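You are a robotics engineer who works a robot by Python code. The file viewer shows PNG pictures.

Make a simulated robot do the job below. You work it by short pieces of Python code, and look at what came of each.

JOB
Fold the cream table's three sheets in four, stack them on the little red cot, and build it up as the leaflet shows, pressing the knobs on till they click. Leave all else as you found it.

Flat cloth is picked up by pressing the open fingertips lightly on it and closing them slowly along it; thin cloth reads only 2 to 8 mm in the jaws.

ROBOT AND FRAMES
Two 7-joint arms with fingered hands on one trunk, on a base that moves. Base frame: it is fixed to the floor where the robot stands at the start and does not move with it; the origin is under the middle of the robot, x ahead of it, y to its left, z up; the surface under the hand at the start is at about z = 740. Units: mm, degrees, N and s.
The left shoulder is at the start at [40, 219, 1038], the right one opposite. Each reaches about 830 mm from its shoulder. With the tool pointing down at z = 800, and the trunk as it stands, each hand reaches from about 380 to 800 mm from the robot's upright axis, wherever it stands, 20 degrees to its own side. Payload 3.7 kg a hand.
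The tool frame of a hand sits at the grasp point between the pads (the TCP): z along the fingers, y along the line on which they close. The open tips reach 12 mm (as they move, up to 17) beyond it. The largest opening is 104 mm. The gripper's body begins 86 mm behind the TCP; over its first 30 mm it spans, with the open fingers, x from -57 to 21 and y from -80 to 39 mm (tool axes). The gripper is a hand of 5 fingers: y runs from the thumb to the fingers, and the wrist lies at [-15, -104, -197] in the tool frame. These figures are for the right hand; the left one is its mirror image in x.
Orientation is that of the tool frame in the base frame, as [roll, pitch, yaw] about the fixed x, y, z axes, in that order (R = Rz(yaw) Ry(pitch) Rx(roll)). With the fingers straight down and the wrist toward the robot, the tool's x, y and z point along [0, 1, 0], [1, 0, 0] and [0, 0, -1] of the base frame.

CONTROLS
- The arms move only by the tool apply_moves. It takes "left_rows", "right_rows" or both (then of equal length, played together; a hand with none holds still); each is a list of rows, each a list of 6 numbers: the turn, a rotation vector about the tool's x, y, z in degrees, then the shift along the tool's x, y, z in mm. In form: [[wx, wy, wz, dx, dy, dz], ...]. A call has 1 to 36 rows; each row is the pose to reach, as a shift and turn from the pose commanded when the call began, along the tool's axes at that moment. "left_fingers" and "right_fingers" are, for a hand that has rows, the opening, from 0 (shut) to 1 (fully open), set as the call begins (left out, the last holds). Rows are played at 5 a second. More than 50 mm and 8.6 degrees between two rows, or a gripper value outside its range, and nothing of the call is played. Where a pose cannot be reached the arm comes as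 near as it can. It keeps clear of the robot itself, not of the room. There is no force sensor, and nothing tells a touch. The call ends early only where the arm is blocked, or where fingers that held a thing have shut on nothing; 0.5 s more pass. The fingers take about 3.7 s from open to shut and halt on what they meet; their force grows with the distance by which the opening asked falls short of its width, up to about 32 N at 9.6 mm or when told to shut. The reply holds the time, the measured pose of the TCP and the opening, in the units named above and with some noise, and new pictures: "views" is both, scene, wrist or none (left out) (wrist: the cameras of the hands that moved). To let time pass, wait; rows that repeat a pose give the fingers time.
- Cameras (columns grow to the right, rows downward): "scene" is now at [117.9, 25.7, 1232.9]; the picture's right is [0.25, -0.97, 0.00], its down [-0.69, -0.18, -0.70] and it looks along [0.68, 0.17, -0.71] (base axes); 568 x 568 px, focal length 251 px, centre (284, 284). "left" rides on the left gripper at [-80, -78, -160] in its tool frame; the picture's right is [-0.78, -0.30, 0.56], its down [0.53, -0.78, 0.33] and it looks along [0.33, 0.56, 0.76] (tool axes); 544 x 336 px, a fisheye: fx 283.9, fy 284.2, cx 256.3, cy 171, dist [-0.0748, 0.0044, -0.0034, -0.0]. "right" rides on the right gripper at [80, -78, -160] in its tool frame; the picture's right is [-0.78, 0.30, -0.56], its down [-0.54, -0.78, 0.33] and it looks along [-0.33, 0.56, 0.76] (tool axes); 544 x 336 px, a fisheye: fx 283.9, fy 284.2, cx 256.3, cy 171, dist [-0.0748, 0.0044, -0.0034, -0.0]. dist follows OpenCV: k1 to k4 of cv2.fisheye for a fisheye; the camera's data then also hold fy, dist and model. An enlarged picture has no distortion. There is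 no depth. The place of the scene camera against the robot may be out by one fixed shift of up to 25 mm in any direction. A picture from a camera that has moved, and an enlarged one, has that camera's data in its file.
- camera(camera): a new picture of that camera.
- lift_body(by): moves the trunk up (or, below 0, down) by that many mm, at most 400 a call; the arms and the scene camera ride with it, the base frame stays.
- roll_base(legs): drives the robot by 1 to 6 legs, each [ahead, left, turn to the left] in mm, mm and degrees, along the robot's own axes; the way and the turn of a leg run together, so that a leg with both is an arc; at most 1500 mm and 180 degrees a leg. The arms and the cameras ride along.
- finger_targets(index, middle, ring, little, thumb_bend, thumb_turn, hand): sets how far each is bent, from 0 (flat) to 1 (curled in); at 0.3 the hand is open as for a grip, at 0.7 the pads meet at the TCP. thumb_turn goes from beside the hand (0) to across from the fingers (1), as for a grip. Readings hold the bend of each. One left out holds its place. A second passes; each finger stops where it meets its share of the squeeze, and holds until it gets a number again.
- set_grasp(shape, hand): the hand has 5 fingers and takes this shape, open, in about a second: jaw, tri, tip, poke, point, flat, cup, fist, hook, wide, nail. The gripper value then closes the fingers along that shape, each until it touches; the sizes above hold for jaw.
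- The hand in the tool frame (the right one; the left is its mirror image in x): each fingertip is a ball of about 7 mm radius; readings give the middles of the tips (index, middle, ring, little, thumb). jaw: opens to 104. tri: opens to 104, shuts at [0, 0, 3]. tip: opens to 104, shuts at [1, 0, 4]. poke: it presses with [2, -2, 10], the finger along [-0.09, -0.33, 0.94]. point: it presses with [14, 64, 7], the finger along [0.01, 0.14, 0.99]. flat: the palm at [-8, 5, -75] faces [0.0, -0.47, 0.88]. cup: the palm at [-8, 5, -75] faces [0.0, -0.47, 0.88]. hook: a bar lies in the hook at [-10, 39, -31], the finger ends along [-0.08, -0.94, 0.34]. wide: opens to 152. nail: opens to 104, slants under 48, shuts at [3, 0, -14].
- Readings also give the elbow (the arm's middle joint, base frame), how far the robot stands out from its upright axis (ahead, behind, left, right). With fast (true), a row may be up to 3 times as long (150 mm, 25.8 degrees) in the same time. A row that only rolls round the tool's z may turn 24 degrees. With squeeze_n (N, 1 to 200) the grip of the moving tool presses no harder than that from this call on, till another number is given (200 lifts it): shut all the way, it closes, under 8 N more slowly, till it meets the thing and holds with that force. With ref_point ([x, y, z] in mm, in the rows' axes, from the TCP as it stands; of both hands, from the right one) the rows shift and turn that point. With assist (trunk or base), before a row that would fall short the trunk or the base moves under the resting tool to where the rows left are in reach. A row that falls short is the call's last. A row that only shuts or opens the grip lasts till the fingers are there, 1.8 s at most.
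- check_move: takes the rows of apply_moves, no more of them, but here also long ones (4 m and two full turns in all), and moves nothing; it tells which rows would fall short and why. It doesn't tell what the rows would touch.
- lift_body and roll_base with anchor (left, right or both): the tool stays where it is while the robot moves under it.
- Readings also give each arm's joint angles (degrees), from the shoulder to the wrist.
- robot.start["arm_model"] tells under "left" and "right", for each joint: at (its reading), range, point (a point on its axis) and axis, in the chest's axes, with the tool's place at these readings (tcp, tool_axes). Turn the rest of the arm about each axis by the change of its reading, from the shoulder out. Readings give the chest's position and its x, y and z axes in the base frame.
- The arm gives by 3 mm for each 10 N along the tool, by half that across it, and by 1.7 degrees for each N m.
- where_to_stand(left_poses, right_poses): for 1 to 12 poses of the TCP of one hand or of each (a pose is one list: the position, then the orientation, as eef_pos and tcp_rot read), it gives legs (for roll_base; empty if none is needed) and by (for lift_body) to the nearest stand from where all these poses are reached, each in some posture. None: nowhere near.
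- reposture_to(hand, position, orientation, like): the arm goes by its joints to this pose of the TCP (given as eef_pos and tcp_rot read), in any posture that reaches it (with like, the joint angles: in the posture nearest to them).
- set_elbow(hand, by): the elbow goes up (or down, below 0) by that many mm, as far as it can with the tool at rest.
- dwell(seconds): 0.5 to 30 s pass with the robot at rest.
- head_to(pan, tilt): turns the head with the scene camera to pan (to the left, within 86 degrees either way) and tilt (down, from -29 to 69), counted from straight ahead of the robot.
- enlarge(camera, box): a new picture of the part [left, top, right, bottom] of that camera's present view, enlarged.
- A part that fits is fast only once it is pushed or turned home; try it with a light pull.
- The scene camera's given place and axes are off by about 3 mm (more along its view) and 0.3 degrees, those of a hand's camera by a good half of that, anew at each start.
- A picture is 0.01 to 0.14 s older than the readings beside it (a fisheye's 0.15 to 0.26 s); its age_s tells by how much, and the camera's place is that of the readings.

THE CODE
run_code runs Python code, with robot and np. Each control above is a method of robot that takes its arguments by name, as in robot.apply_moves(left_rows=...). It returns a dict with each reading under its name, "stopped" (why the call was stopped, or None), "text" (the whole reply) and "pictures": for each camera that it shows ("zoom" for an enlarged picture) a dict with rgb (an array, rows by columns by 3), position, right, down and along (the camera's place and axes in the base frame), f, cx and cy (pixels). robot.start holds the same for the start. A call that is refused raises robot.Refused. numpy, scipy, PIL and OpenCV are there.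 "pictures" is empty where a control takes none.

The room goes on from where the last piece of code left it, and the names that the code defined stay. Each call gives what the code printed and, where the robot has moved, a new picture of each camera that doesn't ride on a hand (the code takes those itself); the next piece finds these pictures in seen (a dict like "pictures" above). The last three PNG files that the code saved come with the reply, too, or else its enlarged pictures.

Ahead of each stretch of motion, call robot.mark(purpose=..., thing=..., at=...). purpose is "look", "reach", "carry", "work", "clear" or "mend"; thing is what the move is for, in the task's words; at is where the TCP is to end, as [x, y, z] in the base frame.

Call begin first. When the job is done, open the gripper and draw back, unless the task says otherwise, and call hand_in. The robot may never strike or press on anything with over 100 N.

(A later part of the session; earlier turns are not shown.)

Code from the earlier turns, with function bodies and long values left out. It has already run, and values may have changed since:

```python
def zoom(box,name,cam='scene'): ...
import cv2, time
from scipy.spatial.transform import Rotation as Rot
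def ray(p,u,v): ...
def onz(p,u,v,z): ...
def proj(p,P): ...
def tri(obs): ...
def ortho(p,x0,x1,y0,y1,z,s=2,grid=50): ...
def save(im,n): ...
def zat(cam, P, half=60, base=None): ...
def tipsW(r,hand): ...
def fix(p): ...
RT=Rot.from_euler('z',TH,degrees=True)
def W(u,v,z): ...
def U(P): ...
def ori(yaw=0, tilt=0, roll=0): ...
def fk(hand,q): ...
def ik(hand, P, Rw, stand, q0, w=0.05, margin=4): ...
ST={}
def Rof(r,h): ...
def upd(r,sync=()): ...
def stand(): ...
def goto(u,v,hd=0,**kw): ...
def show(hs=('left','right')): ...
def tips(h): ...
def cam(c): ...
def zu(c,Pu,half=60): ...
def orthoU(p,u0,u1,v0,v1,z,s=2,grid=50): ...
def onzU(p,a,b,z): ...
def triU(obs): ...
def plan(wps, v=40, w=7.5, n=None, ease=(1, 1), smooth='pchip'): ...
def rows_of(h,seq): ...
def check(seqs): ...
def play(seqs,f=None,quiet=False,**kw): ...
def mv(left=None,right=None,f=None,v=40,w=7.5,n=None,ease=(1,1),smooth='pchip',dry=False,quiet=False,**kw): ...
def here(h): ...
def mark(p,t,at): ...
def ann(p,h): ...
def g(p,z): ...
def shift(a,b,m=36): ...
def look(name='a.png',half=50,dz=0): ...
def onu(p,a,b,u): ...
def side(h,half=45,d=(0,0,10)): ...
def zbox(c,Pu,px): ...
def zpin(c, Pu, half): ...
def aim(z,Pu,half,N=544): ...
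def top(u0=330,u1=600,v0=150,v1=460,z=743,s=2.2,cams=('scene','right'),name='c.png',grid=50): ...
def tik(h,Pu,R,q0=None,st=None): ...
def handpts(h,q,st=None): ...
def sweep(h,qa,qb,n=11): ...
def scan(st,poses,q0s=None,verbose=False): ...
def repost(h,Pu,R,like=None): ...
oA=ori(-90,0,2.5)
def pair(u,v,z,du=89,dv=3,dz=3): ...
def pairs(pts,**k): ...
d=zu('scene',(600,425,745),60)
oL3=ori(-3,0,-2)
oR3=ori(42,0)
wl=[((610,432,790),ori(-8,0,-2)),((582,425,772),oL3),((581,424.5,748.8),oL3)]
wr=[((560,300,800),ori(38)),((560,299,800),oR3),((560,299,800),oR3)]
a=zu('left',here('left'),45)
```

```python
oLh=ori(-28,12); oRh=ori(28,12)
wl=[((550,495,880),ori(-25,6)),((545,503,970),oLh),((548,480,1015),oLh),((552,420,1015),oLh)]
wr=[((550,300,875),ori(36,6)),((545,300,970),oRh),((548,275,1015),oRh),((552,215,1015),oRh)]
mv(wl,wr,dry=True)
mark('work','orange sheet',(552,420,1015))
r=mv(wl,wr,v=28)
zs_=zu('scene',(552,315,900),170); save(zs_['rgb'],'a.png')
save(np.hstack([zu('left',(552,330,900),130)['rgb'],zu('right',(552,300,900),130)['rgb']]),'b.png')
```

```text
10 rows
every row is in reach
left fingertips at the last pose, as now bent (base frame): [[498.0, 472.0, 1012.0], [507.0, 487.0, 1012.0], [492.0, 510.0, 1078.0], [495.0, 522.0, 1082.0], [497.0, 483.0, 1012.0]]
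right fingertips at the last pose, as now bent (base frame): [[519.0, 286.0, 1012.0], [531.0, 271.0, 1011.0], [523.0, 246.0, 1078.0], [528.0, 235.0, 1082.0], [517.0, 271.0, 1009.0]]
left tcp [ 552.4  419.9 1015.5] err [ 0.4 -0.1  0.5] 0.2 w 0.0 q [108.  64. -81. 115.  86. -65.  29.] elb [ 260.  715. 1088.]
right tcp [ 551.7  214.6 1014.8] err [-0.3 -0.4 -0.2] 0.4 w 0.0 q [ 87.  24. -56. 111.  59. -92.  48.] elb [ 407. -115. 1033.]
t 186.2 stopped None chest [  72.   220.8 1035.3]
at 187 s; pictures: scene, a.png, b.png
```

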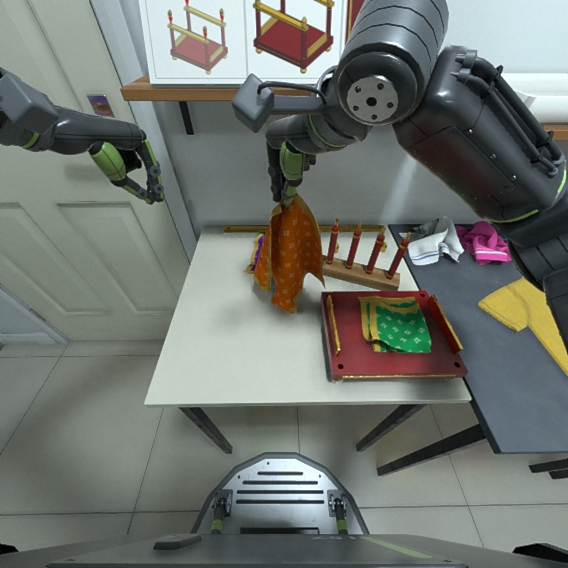

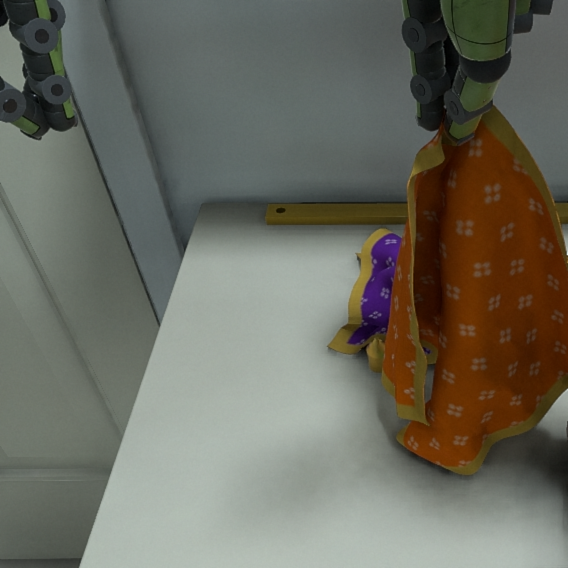

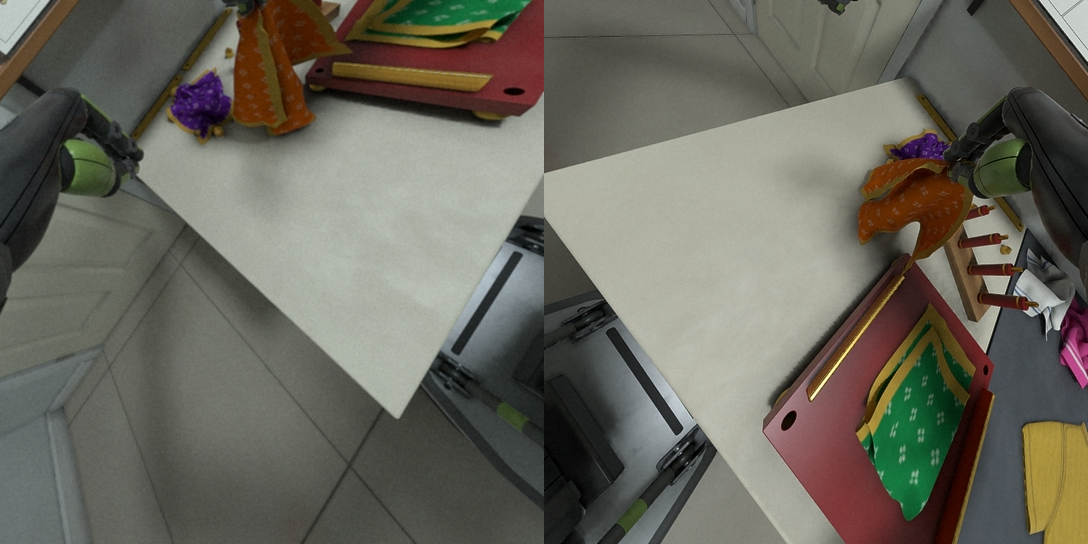

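```python
s_=zu('scene',(555,240,800),65); l_=zu('left',(555,240,800),65); r_=zu('right',(555,240,800),65)
save(np.hstack([s_['rgb'][:544,:544],l_['rgb'],r_['rgb']]),'a.png')
l2=zpin('left',(570,215,860),150); s2=zu('scene',(570,200,880),160)
save(np.hstack([l2['rgb'],s2['rgb'][:544,:544]]),'b.png')
print(ST['left_fingertips'],ST['right_fingertips'])
```

```text
[[-9.1, 3.5, 4.5], [9.0, 3.3, 4.0], [25.5, -6.0, -61.1], [36.1, -7.4, -66.9], [0.1, -5.2, 2.9]] [[10.4, 0.1, 3.5], [-8.7, 2.5, 3.4], [-25.0, -5.5, -64.9], [-37.0, -5.6, -69.2], [-0.9, -10.0, 3.8]]
at 191 s; pictures: a.png, b.png
```

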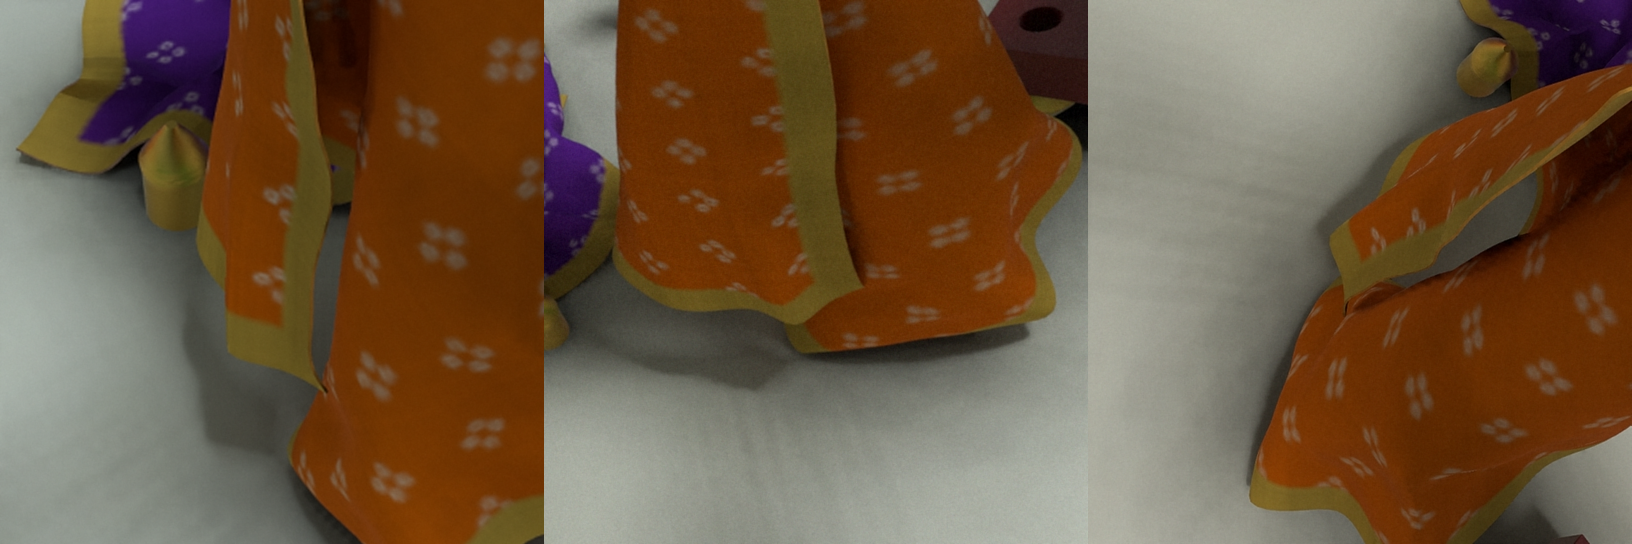

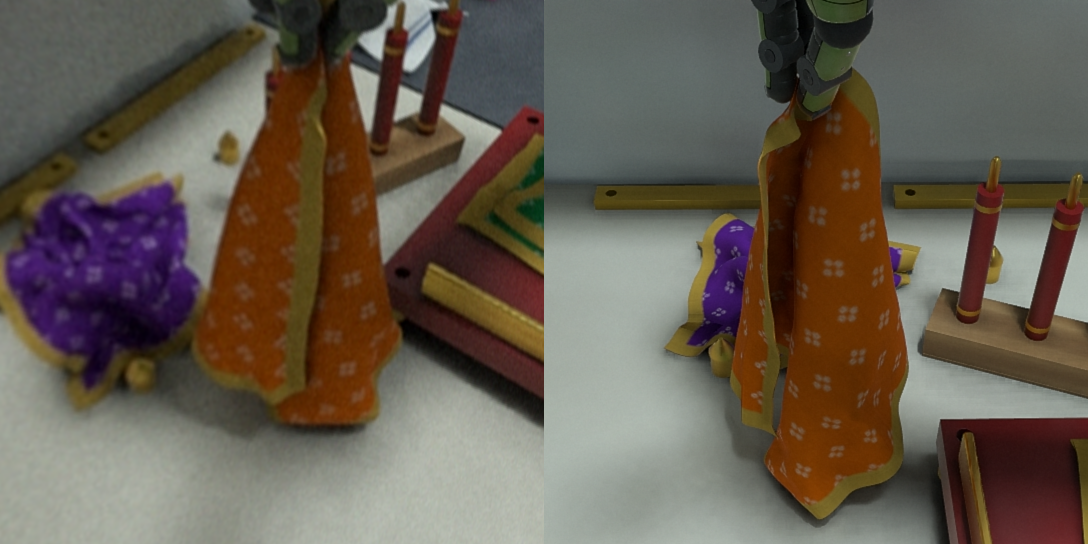

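```python
print('tip',triU([(s_,325,391),(l_,319,288),(r_,258,310)]))
print('kink',triU([(s_,228,353),(l_,253,323),(r_,243,238)]))
print('field',triU([(s_,281,326),(l_,270,285),(r_,275,259)]))
print('low far',triU([(s_,197,235),(l_,72,252),(r_,318,150)]))
def edgepts(p1,pts1,p2,pts2):
    # for each point of curve 1, the best meeting point on polyline 2
    pts2=np.array(pts2,float); t=np.linspace(0,len(pts2)-1,200); C=np.stack([np.interp(t,np.arange(len(pts2)),pts2[:,k]) for k in (0,1)],1)
    for a in pts1:
        best=min((tri([(p1,*a),(p2,*c)]) for c in C),key=lambda x:x[1][0]); print(a,U(best[0]).round(1),best[1])
edgepts(l_,[(304,255),(294,200),(292,130),(285,60),(275,5)],s_,[(325,391),(312,360),(313,290),(322,240),(331,195),(325,150),(315,80),(303,0)])
print('body fold'); edgepts(s_,[(335,340),(345,260),(358,180),(368,80)],r_,[(258,315),(310,288),(380,268),(440,235),(480,200),(544,150)])
def oriv(z,y):
    z=np.array(z,float);z/=np.linalg.norm(z);y=np.array(y,float);y-=z*(y@z);y/=np.linalg.norm(y)
    return RT*Rot.from_matrix(np.stack([np.cross(y,z),y,z],1))
for yw in(-90,-110,-120):
  for rl in (45,60): tik('left',(555,240,790),ori(yw,0,rl))
for yw in(-30,-50,-70):
    tik('left',(555,240,850),ori(yw+90,0,-75))
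```

```text
tip (array([530.4, 230.3, 791.4]), [0.3, 1.2, 1.3])
kink (array([537.8, 251.6, 795.9]), [0.4, 2.0, 2.1])
field (array([538.4, 240. , 804. ]), [0.4, 1.3, 1.6])
low far (array([578.5, 259.3, 803.4]), [8.4, 20.2, 12.0])
(304, 255) [532.9 232.2 815.7] [0.0, 0.0]
(294, 200) [535.  228.8 842. ] [0.0, 0.0]
(292, 130) [531.8 229.3 880.2] [0.0, 0.0]
(285, 60) [529.3 230.6 911.4] [1.3, 1.3]
(275, 5) [529.4 227.4 919.4] [8.1, 8.1]
body fold
(335, 340) [534.2 227.6 804.7] [0.0, 0.0]
(345, 260) [536.1 224.9 829.1] [0.0, 0.0]
(358, 180) [535.3 221.9 854.7] [0.1, 0.1]
(368, 80) [539.2 219.5 879.6] [0.0, 0.0]
left [555 240 790] [ 81.  40. -99. 119.  30. -40.   1.] 0.0 0.0 elbow [364. 626. 993.]
left [555 240 790] [ 72.  41. -99. 123.   2. -45.   8.] 0.1 0.0 elbow [351. 630. 955.]
left [555 240 790] [  90.   42. -109.  112.   72.  -17.  -47.] 0.1 0.0 elbow [ 358.  638. 1031.]
left [555 240 790] [  75.   47. -100.  116.   27.  -15.  -23.] 0.0 0.0 elbow [333. 658. 976.]
left [555 240 790] [ 69.  44. -81. 106.  95. -36. -85.] 0.1 0.0 elbow [339. 643. 952.]
left [555 240 790] [ 63.  48. -82. 111.  92. -20. -96.] 0.2 0.1 elbow [314. 661. 936.]
left [555 240 850] [  49.   22.  -83.  122.  -27. -105.  162.] 0.1 0.0 elbow [343. 537. 842.]
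left [555 240 850] [ 57.  37. -89. 128. 160.  78. -12.] 0.1 0.0 elbow [334. 615. 894.]
left [555 240 850] [  79.   47. -110.  124.  157.   49.    5.] 0.1 0.0 elbow [335. 658. 985.]
at 191 s; pictures: none, as the robot has not moved
```

```python
s_=zu('scene',(530,160,830),75); l_=zu('left',(530,160,830),75); r_=zu('right',(530,160,830),75)
save(np.hstack([s_['rgb'][:544,:544],l_['rgb'],r_['rgb']]),'a.png')
save(np.hstack([zu('right',(550,200,850),120)['rgb'],zu('scene',(550,200,860),150)['rgb'][:544,:544]]),'b.png')
```

```text
at 191 s; pictures: a.png, b.png
```

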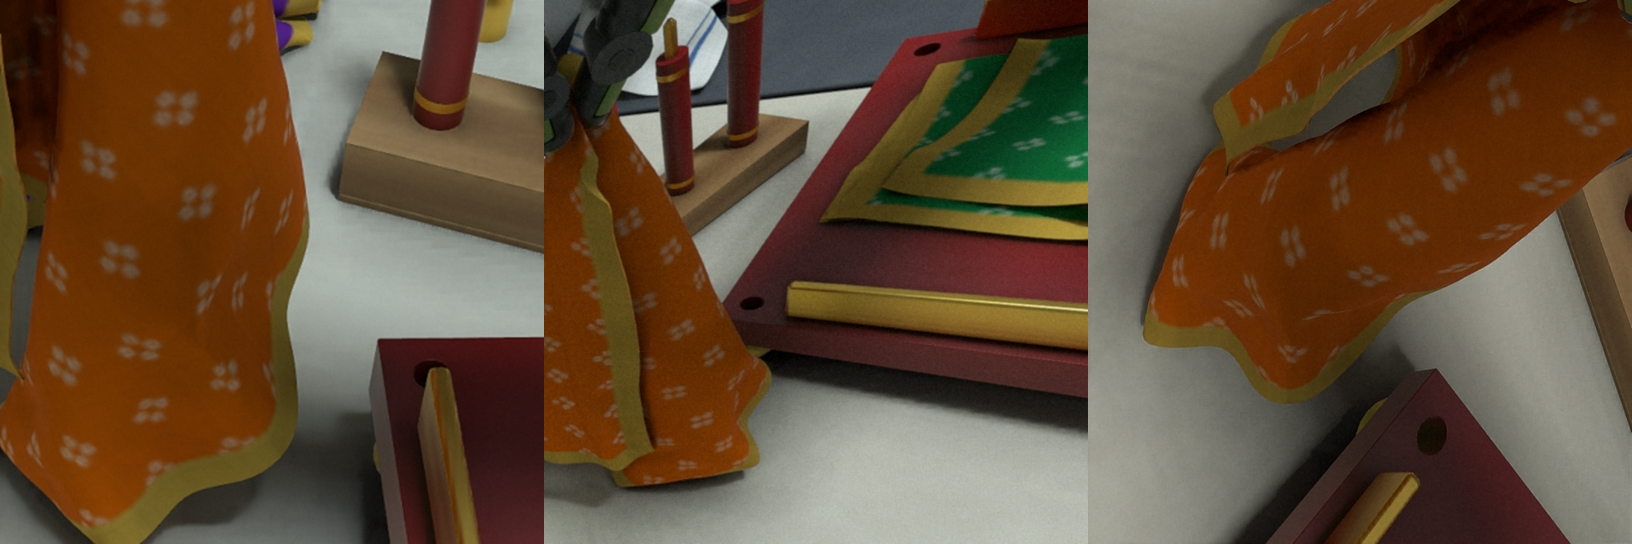

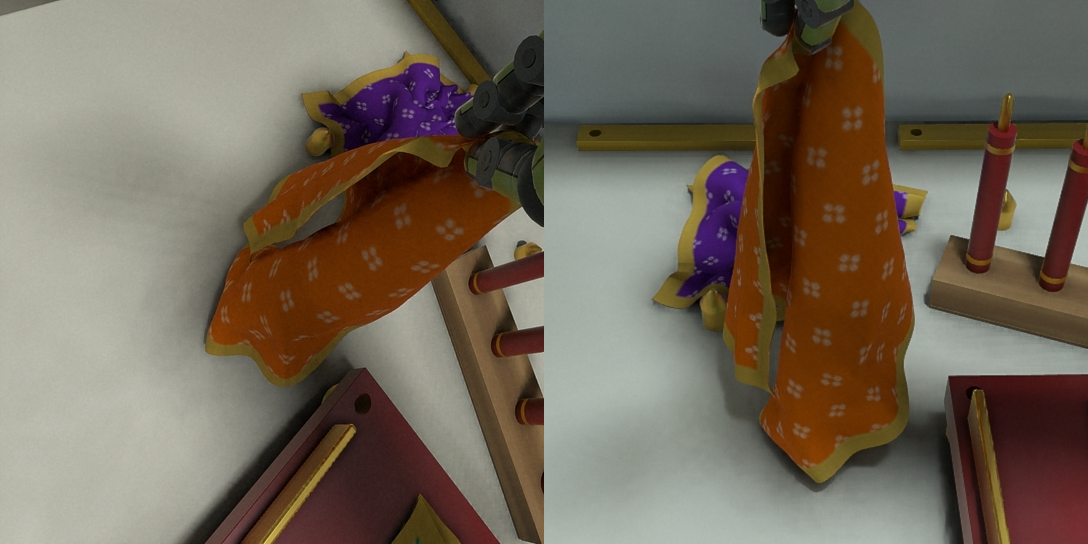

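```python
oG=ori(-118,0,68); Mx=RT.inv().apply(oG.as_matrix().T); print(Mx.round(2))
G=np.array([553,247,814.]); pre=G-np.array([42,0,0])
q=tik('left',pre,oG); print(handpts('left',q)[0].round())
wl=[((520,390,930),ori(-65,5,25)),((490,300,850),ori(-105,0,58)),(tuple(pre),oG)]
mv(wl,None,dry=True)
```

```text
[[ 0.33 -0.18  0.93]
 [-0.47 -0.88 -0.  ]
 [ 0.82 -0.44 -0.37]]
left [511. 247. 814.] [ 72.  55. -98. 124.  23.  -7. -30.] 0.1 0.0 elbow [299. 687. 973.]
[[520. 242. 810.]
 [490. 192. 805.]
 [547. 296. 810.]
 [433. 238. 814.]
 [460. 223. 890.]
 [425. 293. 916.]
 [397. 307. 840.]
 [390. 400. 800.]
 [378. 414. 783.]
 [404. 422. 902.]]
18 rows
every row is in reach
left fingertips at the last pose, as now bent (base frame): [[479.0, 302.0, 804.0], [485.0, 299.0, 821.0], [439.0, 326.0, 860.0], [438.0, 328.0, 872.0], [483.0, 308.0, 813.0]]
at 191 s; pictures: scene
```

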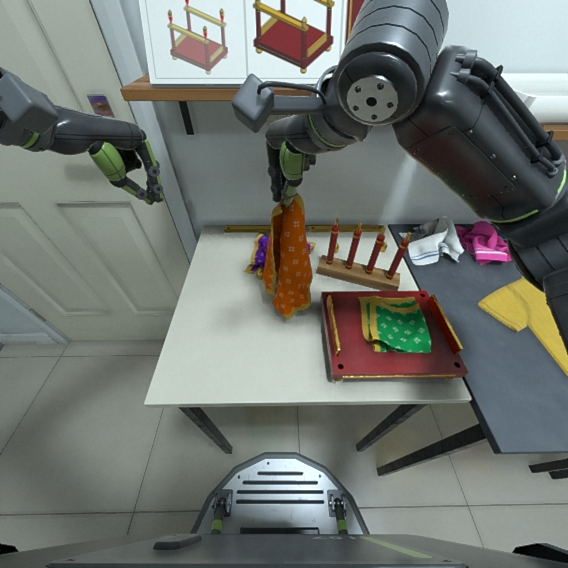

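```python
pre=np.array([505,251,814.])
wl=[((520,390,930),ori(-65,5,25)),((488,300,850),ori(-105,0,58)),(tuple(pre),oG)]
mark('mend','orange sheet',pre)
r=mv(wl,None,f=40)
print(tips('left')[[0,1,4]].round(1))
s_=zu('scene',(530,240,810),65); l_=zu('left',(530,240,810),65); r_=zu('right',(530,240,810),65)
save(np.hstack([s_['rgb'][:544,:544],l_['rgb'],r_['rgb']]),'a.png')
```

```text
left tcp [505.3 250.7 814.8] err [ 0.3 -0.3  0.8] 0.3 w 40.2 q [ 71.  56. -97. 126.  24.  -8. -31.] elb [292. 691. 972.]
t 195.4 stopped None chest [  72.   220.4 1035.8]
[[492.1 227.1 805.1]
 [499.  223.9 821.9]
 [520.6 274.3 813.4]]
at 195 s; pictures: scene, a.png
```

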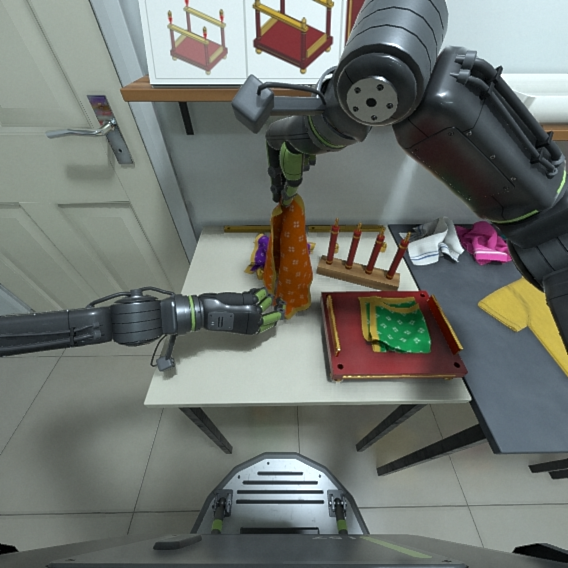

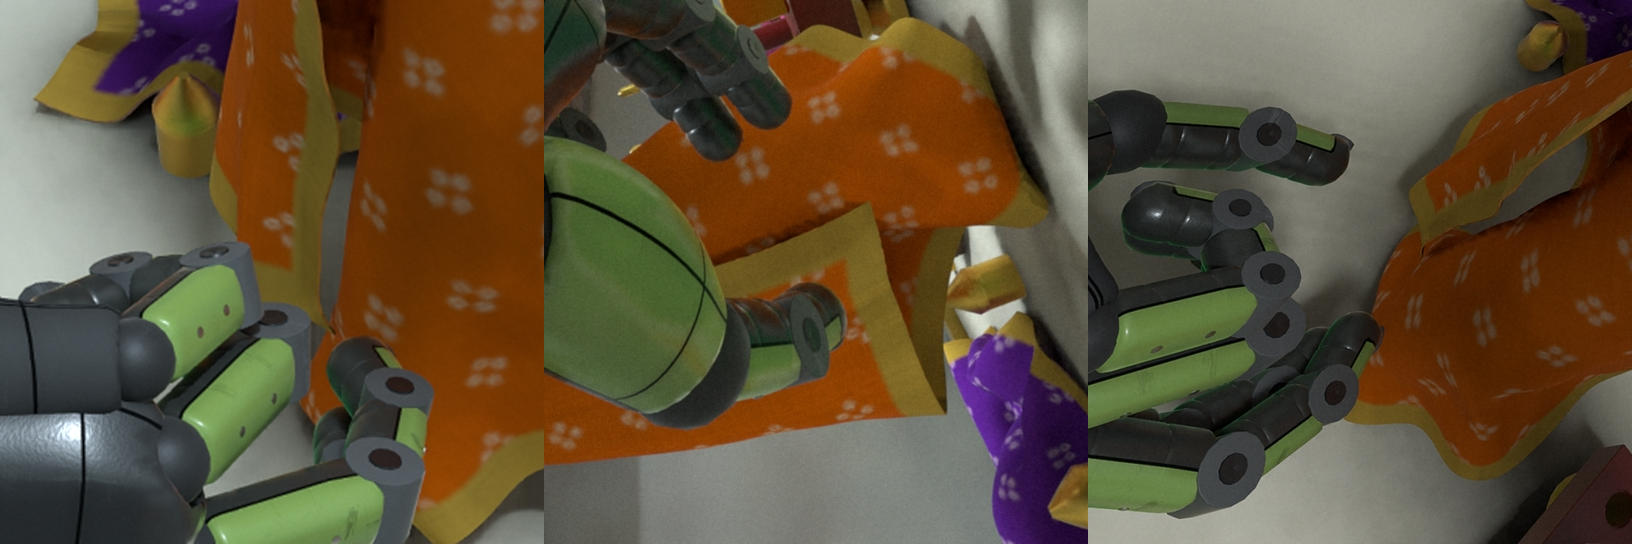

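```python
r=mv([((525,246,814),oG),((551,246,814),oG)],None,v=9)
print(tips('left')[[0,1,4]].round(1))
s_=zu('scene',(545,240,815),65); l_=zu('left',(545,240,815),55); r_=zu('right',(545,240,815),65)
save(np.hstack([s_['rgb'][:544,:544],l_['rgb'],r_['rgb']]),'a.png')
```

```text
left tcp [551.1 245.7 814.5] err [ 0.1 -0.3  0.5] 0.4 w 40.2 q [  79.   51. -103.  116.   28.   -2.  -30.] elb [320. 673. 990.]
t 197.2 stopped None chest [  72.1  220.4 1035.8]
[[537.9 222.1 804.8]
 [544.9 218.9 821.6]
 [566.5 269.4 813. ]]
at 198 s; pictures: scene, a.png
```

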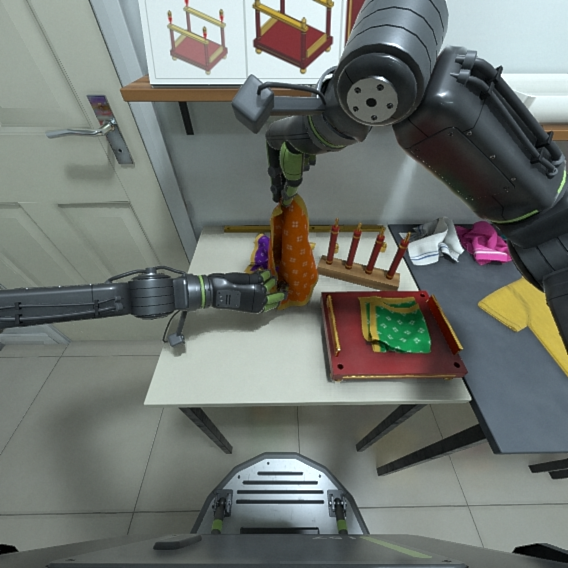

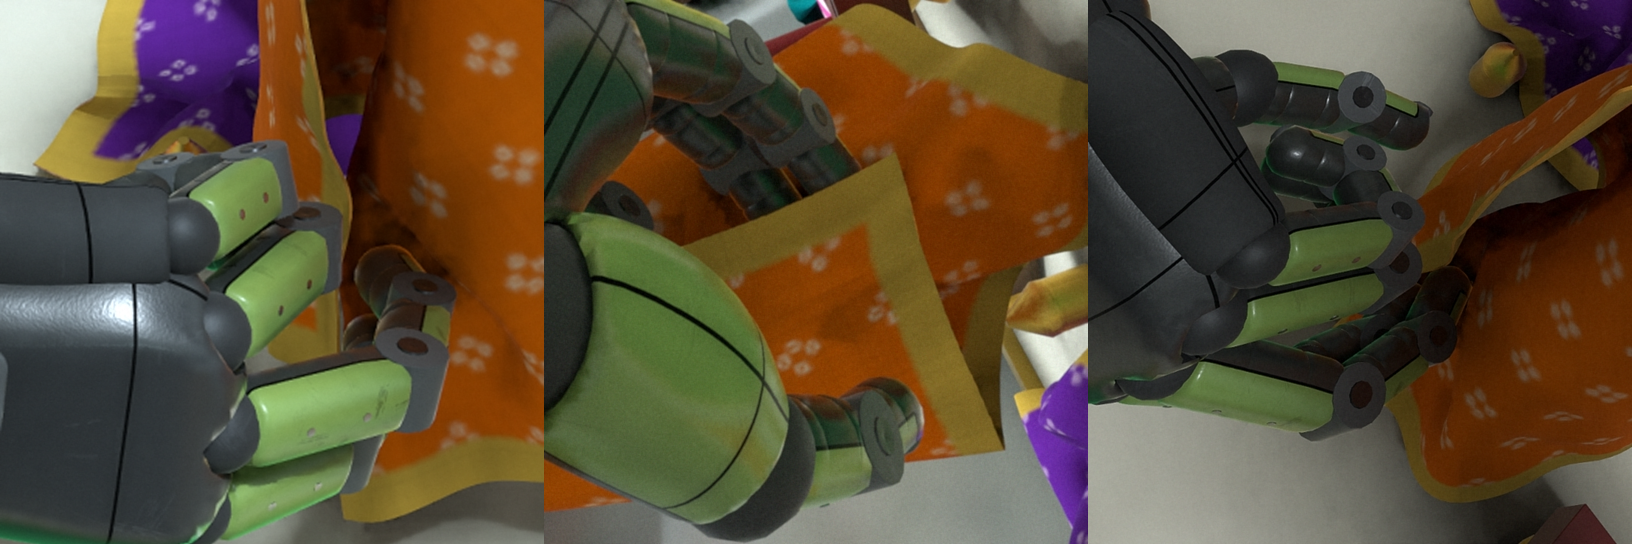

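```python
r=mv([((550,245,814),oG)],None,n=1,f=0,squeeze_n=10)
print(ST['left_fingertips'])
s_=zu('scene',(545,240,815),65); l_=zu('left',(545,240,815),45); r_=zu('right',(545,240,815),55)
save(np.hstack([s_['rgb'][:544,:544],l_['rgb'],r_['rgb']]),'a.png')
```

```text
left tcp [550.6 244.2 814.7] err [ 0.6 -0.8  0.7] 0.3 w 23.0 q [  79.   51. -103.  116.   28.   -2.  -30.] elb [320. 673. 989.]
t 202.4 stopped None chest [  72.2  220.4 1035.8]
[[-9.0, 20.4, 4.0], [8.8, 17.5, 3.7], [24.6, -7.2, -54.9], [35.6, -7.7, -62.3], [0.4, -19.1, 3.2]]
at 203 s; pictures: scene, a.png
```

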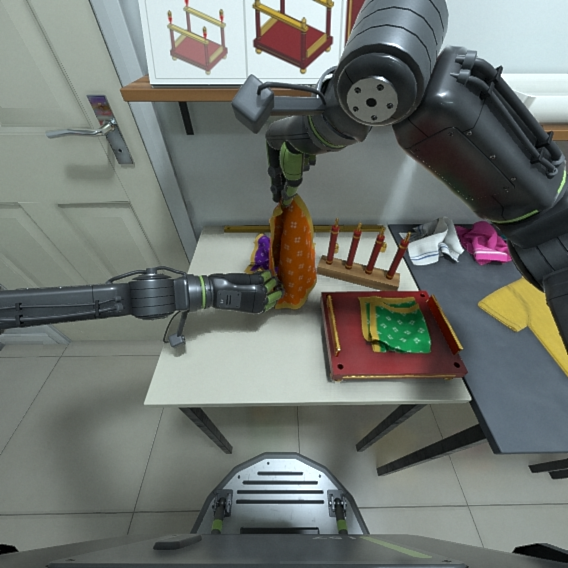

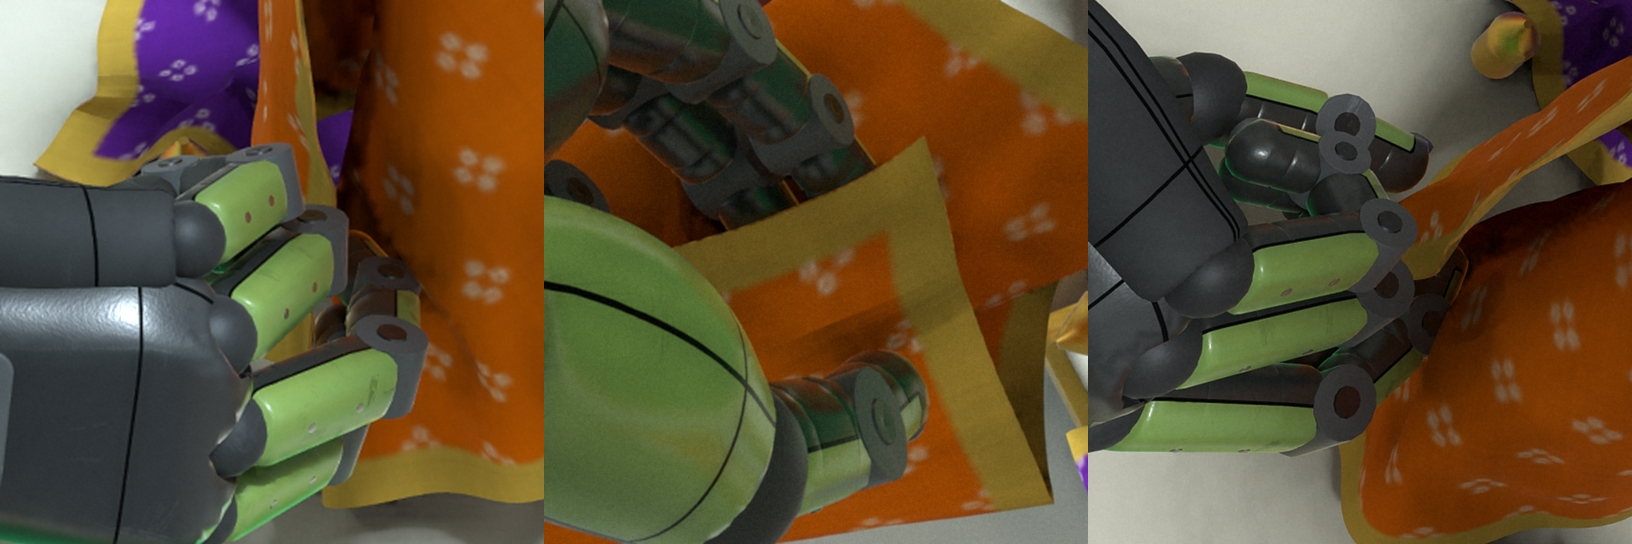

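```python
r=mv([((550,245,814),oG)],None,n=1,f=0,squeeze_n=12)
print(r['text'])
s_=zu('scene',(545,240,815),65); l_=zu('left',(545,240,815),45); r_=zu('right',(545,240,815),55)
save(np.hstack([s_['rgb'][:544,:544],l_['rgb'],r_['rgb']]),'a.png')
```

```text
left tcp [550.6 244.2 814.6] err [ 0.6 -0.8  0.6] 0.3 w 0.0 q [  79.   51. -103.  116.   28.   -2.  -30.] elb [320. 673. 989.]
t 207.5 stopped None chest [  72.1  220.4 1035.8]
clock: 207.5
left_eef_pos: [518.9, 305.9, 814.6]
left_tcp_rot: [179.4, -67.9, -20.7]
left_gripper_width: 0.0
left_shape: tri
left_bend: [0.68, 0.71, 1.0, 1.0, 0.32, 1.0]
left_fingertips: [[-8.0, 3.2, 4.0], [12.8, 0.2, 4.5], [24.9, -4.5, -65.9], [37.2, -5.2, -71.2], [1.0, -6.5, 4.6]]
left_joint angles: [78.6, 51.1, -102.7, 116.4, 27.7, -2.2, -30.0]
left_elbow: [241.0, 705.1, 989.0]
right_eef_pos: [523.7, 276.2, 1014.6]
right_tcp_rot: [168.2, 0.3, 124.7]
right_gripper_width: 0.0
right_shape: tri
right_bend: [0.7, 0.71, 1.0, 1.0, 0.7, 1.0]
right_fingertips: [[10.4, 0.1, 3.5], [-8.7, 2.5, 3.4], [-25.0, -5.5, -64.9], [-37.0, -5.6, -69.2], [-0.9, -10.0, 3.8]]
right_joint angles: [87.2, 24.0, -56.3, 111.0, 58.9, -91.6, 48.1]
right_elbow: [417.0, -67.1, 1032.9]
left joints allow a turn about the tool's z of: [210.0, -110.0]
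trunk travel left (down, up): [-274.0, 198.0]
robot x, y, heading: [46.4, 224.9, 6.4]
stands out: [520.0, 410.0, 520.0, 410.0]
chest position: [46.3, 227.2, 1035.8]
chest axes: [[0.9936, 0.1126, -0.0017], [-0.1126, 0.9936, -0.0006], [0.0017, 0.0008, 1.0]]
head pan, tilt: [0.1, 48.1]
at 208 s; pictures: scene, a.png
```

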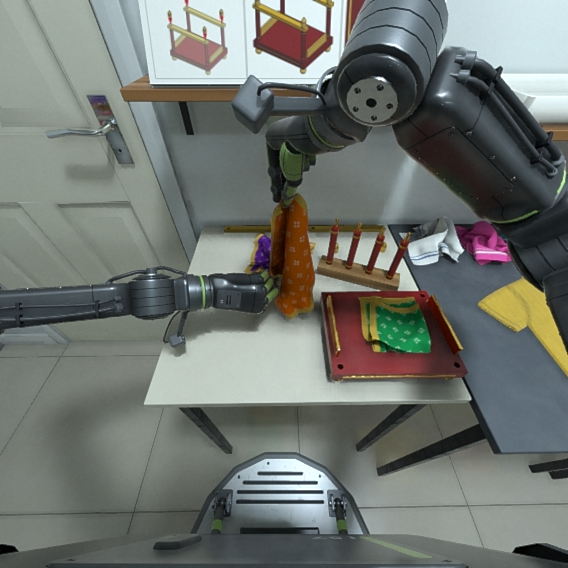

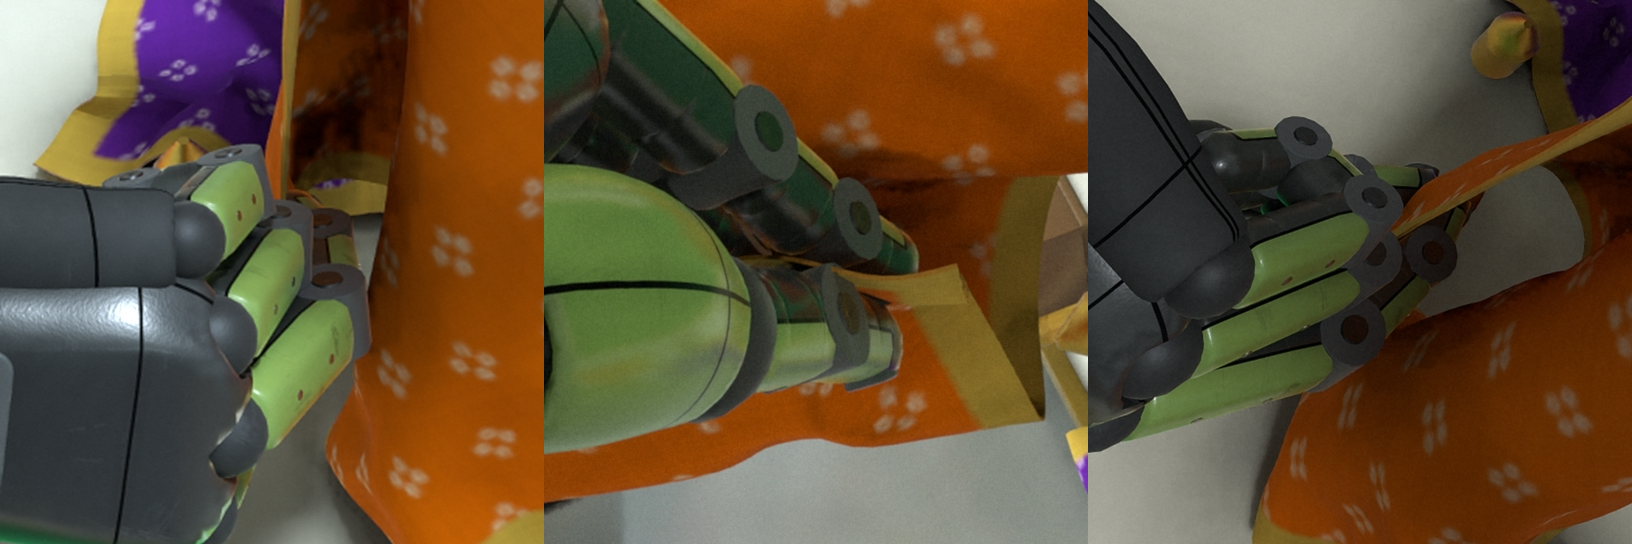

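```python
oLk=ori(-110,0,12); oRk=ori(15,8)
q=None
for P in [(545,405,1005),(545,405,985),(455,405,870),(550,405,765)]: q=tik('left',P,oLk,q)
q=None
for P in [(545,215,1005),(455,215,870),(550,215,765)]: q=tik('right',P,oRk,q)
wl=[((546,295,835),ori(-116,0,55)),((542,365,895),ori(-113,0,35)),((540,398,965),ori(-111,0,20)),((540,402,1010),oLk)]
wr=[((550,215,1010),ori(25,11)),((546,215,1005),ori(21,10)),((542,215,1008),ori(18,9)),((540,215,1010),oRk)]
sq=plan({'left':wl,'right':wr},v=22); print([round(float(np.linalg.norm(a[0]-b[0]))) for a,b in zip(sq['left'],sq['right'])])
check(sq);
```

```text
left [ 545  405 1005] [ 97.  48. -70.  84. 124. -92. -68.] 0.1 0.0 elbow [ 337.  659. 1072.]
left [545 405 985] [ 95.  49. -70.  86. 123. -90. -69.] 0.0 0.0 elbow [ 334.  663. 1063.]
left [455 405 870] [ 82.  65. -75. 115. 118. -72. -67.] 0.0 0.0 elbow [ 261.  718. 1022.]
left [550 405 765] [ 73.  52. -79.  89. 114. -68. -84.] 0.0 0.0 elbow [316. 674. 979.]
right [ 545  215 1005] [  89.   19.  -60.  110.   56. -102.   61.] 0.0 0.0 elbow [ 414.  -90. 1043.]
right [455 215 870] [  74.   22.  -72.  133.   40. -105.   79.] 0.0 0.0 elbow [ 400. -104.  959.]
right [550 215 765] [ 66.  26. -81. 113.  27. -80.  70.] 0.0 0.0 elbow [ 379. -121.  919.]
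[202, 199, 194, 191, 189, 187, 186, 186, 187, 188, 188, 187, 187, 187, 187]
every row is in reach
left fingertips at the last pose, as now bent (base frame): [[482.0, 460.0, 1004.0], [501.0, 458.0, 1007.0], [502.0, 464.0, 1080.0], [512.0, 461.0, 1087.0], [493.0, 467.0, 1005.0]]
right fingertips at the last pose, as now bent (base frame): [[509.0, 285.0, 1007.0], [518.0, 268.0, 1006.0], [508.0, 247.0, 1074.0], [511.0, 235.0, 1078.0], [504.0, 271.0, 1005.0]]
at 212 s; pictures: scene
```

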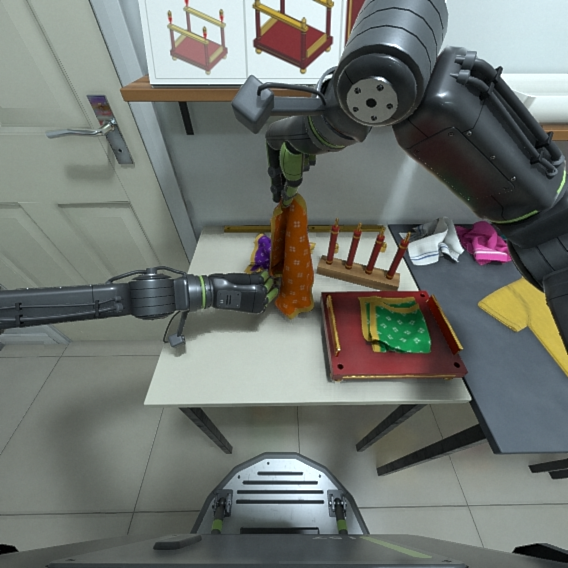

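```python
mark('work','orange sheet',(540,402,1010))
r=play(sq)
time.sleep(1.5)
zs_=zu('scene',(545,310,890),175); save(zs_['rgb'],'a.png')
save(np.hstack([zu('left',(545,330,900),130)['rgb'],zu('right',(545,300,900),130)['rgb']]),'b.png')
```

```text
left tcp [ 539.8  401.1 1011.2] err [-0.2 -0.9  1.2] 0.2 w 0.0 q [ 137.   42. -130.   85.  -21.   73.   90.] elb [ 289.  641. 1205.]
right tcp [ 540.   216.7 1010.2] err [-0.   1.7  0.2] 0.1 w 0.0 q [  93.   21.  -62.  110.   59. -100.   64.] elb [ 412.  -95. 1061.]
t 215.5 stopped None chest [  72.3  220.8 1035.3]
at 217 s; pictures: scene, a.png, b.png
```

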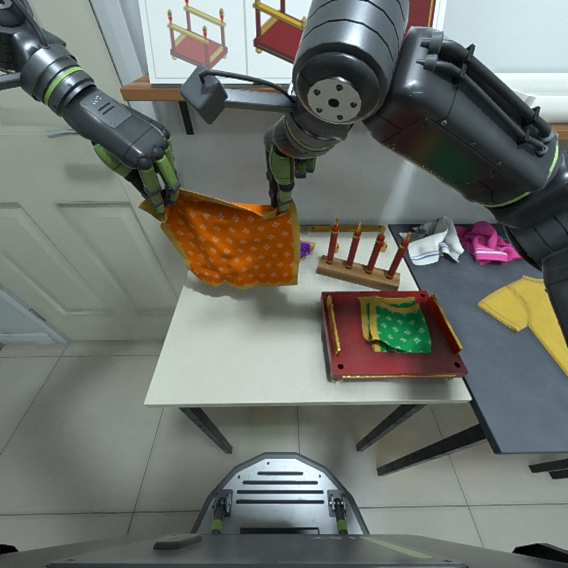

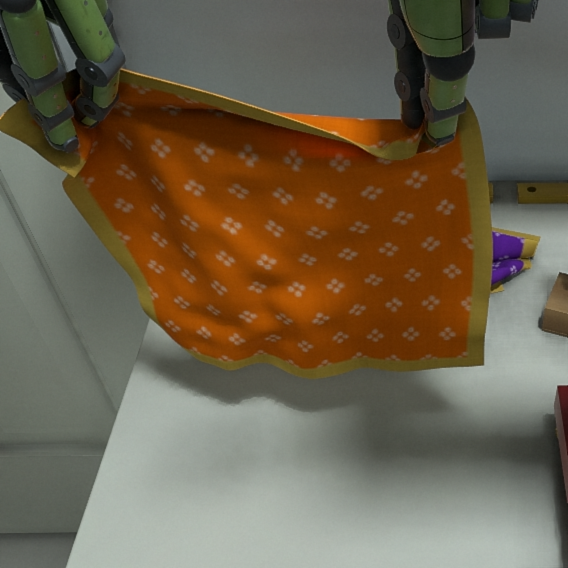

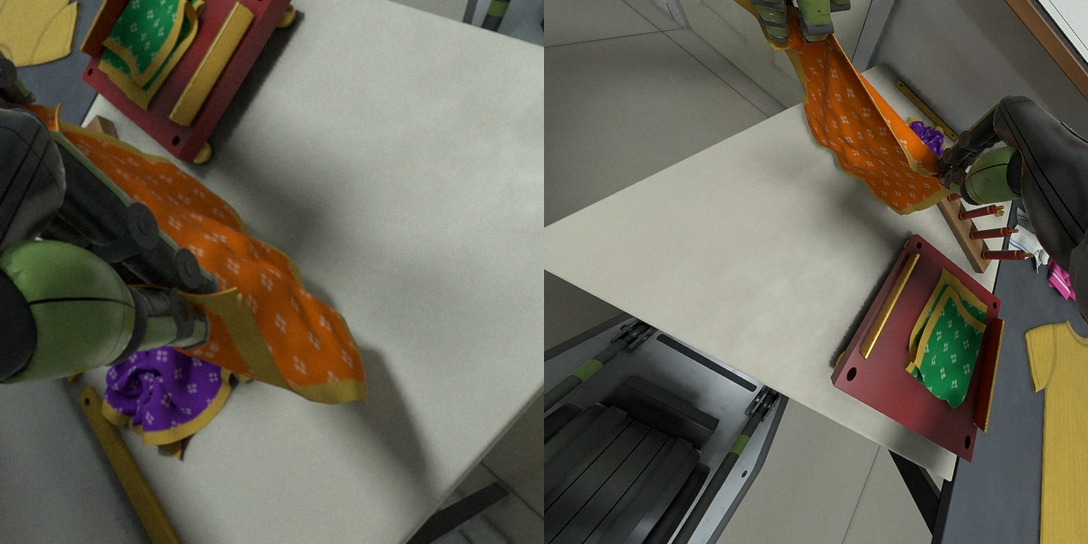

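```python
l_=zu('left',(545,330,900),130); r_=zu('right',(545,300,900),130)
print('LR',triU([(zs_,484,364),(r_,905-544,214)]))
s_=zu('scene',(545,400,790),70); l2=zu('left',(545,400,790),70); r2=zu('right',(545,400,790),70)
save(np.hstack([s_['rgb'][:544,:544],l2['rgb'],r2['rgb']]),'a.png')
wl=[((560,402,975),oLk),((460,402,870),oLk),((545,402,765),oLk)]
wr=[((560,215,975),oRk),((460,215,870),oRk),((545,215,765),oRk)]
mv(wl,wr,dry=True)
q=None
for P in [(560,402,975),(460,402,870),(545,402,765)]: q=tik('left',P,oLk,q)
for P in [(470,310,752),(408,66,950),(408,-46,820)]: q=tik('left',P,oA,q)
```

```text
LR (array([549.5, 179.7, 811.7]), [3.3, 3.3])
11 rows
every row is in reach
left fingertips at the last pose, as now bent (base frame): [[487.0, 462.0, 759.0], [506.0, 457.0, 762.0], [507.0, 464.0, 835.0], [518.0, 462.0, 842.0], [498.0, 467.0, 760.0]]
right fingertips at the last pose, as now bent (base frame): [[514.0, 285.0, 762.0], [523.0, 268.0, 761.0], [513.0, 248.0, 829.0], [516.0, 236.0, 833.0], [509.0, 271.0, 761.0]]
left [560 402 975] [ 131.   41. -131.   83.  -22.   70.   87.] 0.0 0.0 elbow [ 307.  636. 1190.]
left [460 402 870] [ 134.   55. -141.  114.  -34.   50.   91.] 0.0 0.0 elbow [ 260.  691. 1159.]
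left [545 402 765] [ 109.   45. -134.   91.  -29.   47.   75.] 0.0 0.0 elbow [ 340.  650. 1101.]
left [470 310 752] [ 116.   34. -143.  112.  -34.   19.  113.] 0.1 0.0 elbow [ 361.  604. 1142.]
left [408  66 950] [ 141.   -1. -122.  101.  -15.   26.  144.] 0.0 0.0 elbow [ 318.  416. 1276.]
left [408 -46 820] [ 116.  -19. -120.   82.  -48.   22.  168.] 4.5 1.0 elbow [ 379.  318. 1158.]
at 217 s; pictures: scene, a.png
```

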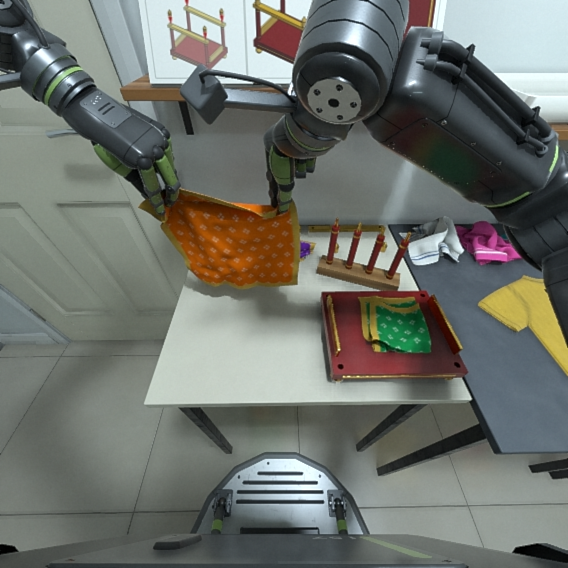

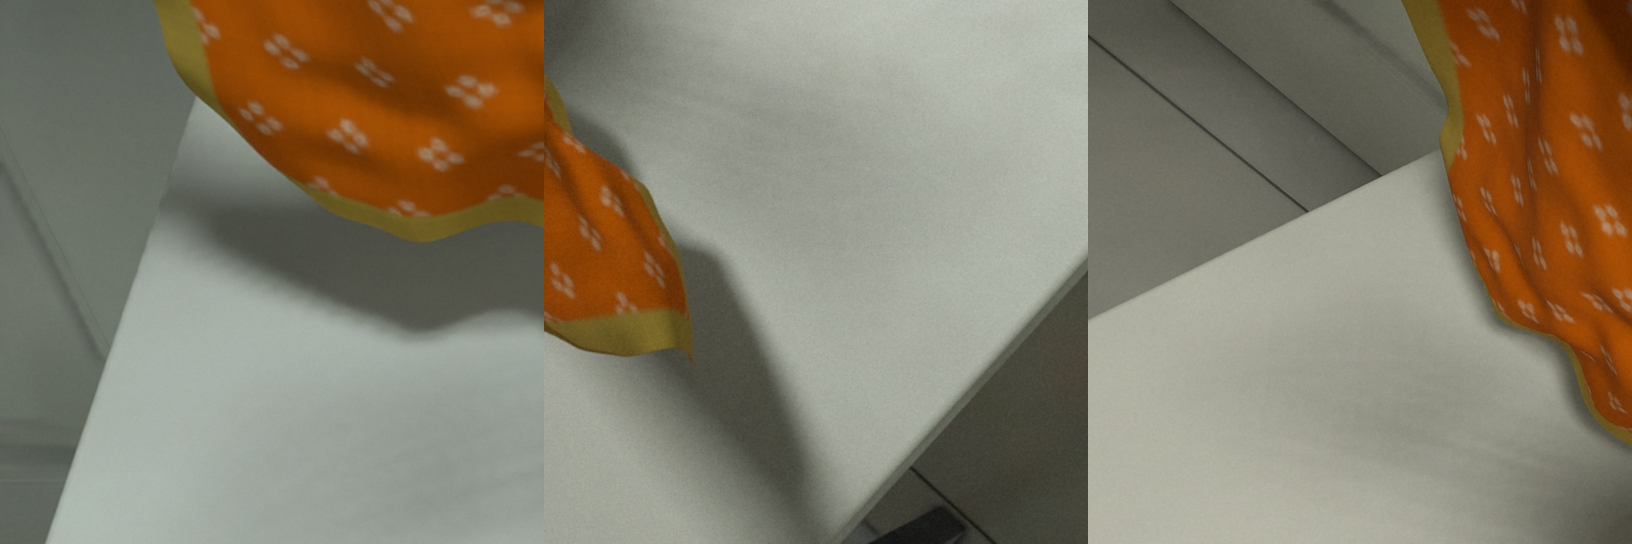

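```python
for ab in [(160,325),(230,370),(315,378),(484,364),(465,100),(65,185),(0,125)]: print(ab,onu(zs_,*ab,545))
print(triU([(s_,425,241),(r2,415,322)]), triU([(s_,178,72),(l2,140,348),(r2,352,140)]))
s3=zu('scene',(540,215,990),45); r3=zu('right',(540,215,995),45); l3=zu('left',(540,225,995),50)
save(np.hstack([s3['rgb'][:544,:544],r3['rgb'],l3['rgb']]),'a.png')
s3=zu('scene',(540,405,990),45); r3=zu('right',(540,405,995),50); l3=zu('left',(540,405,995),45)
save(np.hstack([s3['rgb'][:544,:544],r3['rgb'],l3['rgb']]),'b.png')
```

```text
(160, 325) [545.  398.  853.2]
(230, 370) [545.  361.1 808.2]
(315, 378) [545.  302.4 799.5]
(484, 364) [545.  182.8 814.4]
(465, 100) [ 545.   200.7 1014.4]
(65, 185) [545.  420.6 963.3]
(0, 125) [ 545.   440.8 1000.3]
(array([544.8, 360.1, 808.4]), [0.1, 0.1]) (array([571.9, 420.1, 841.8]), [1.0, 3.9, 3.8])
at 217 s; pictures: a.png, b.png
```

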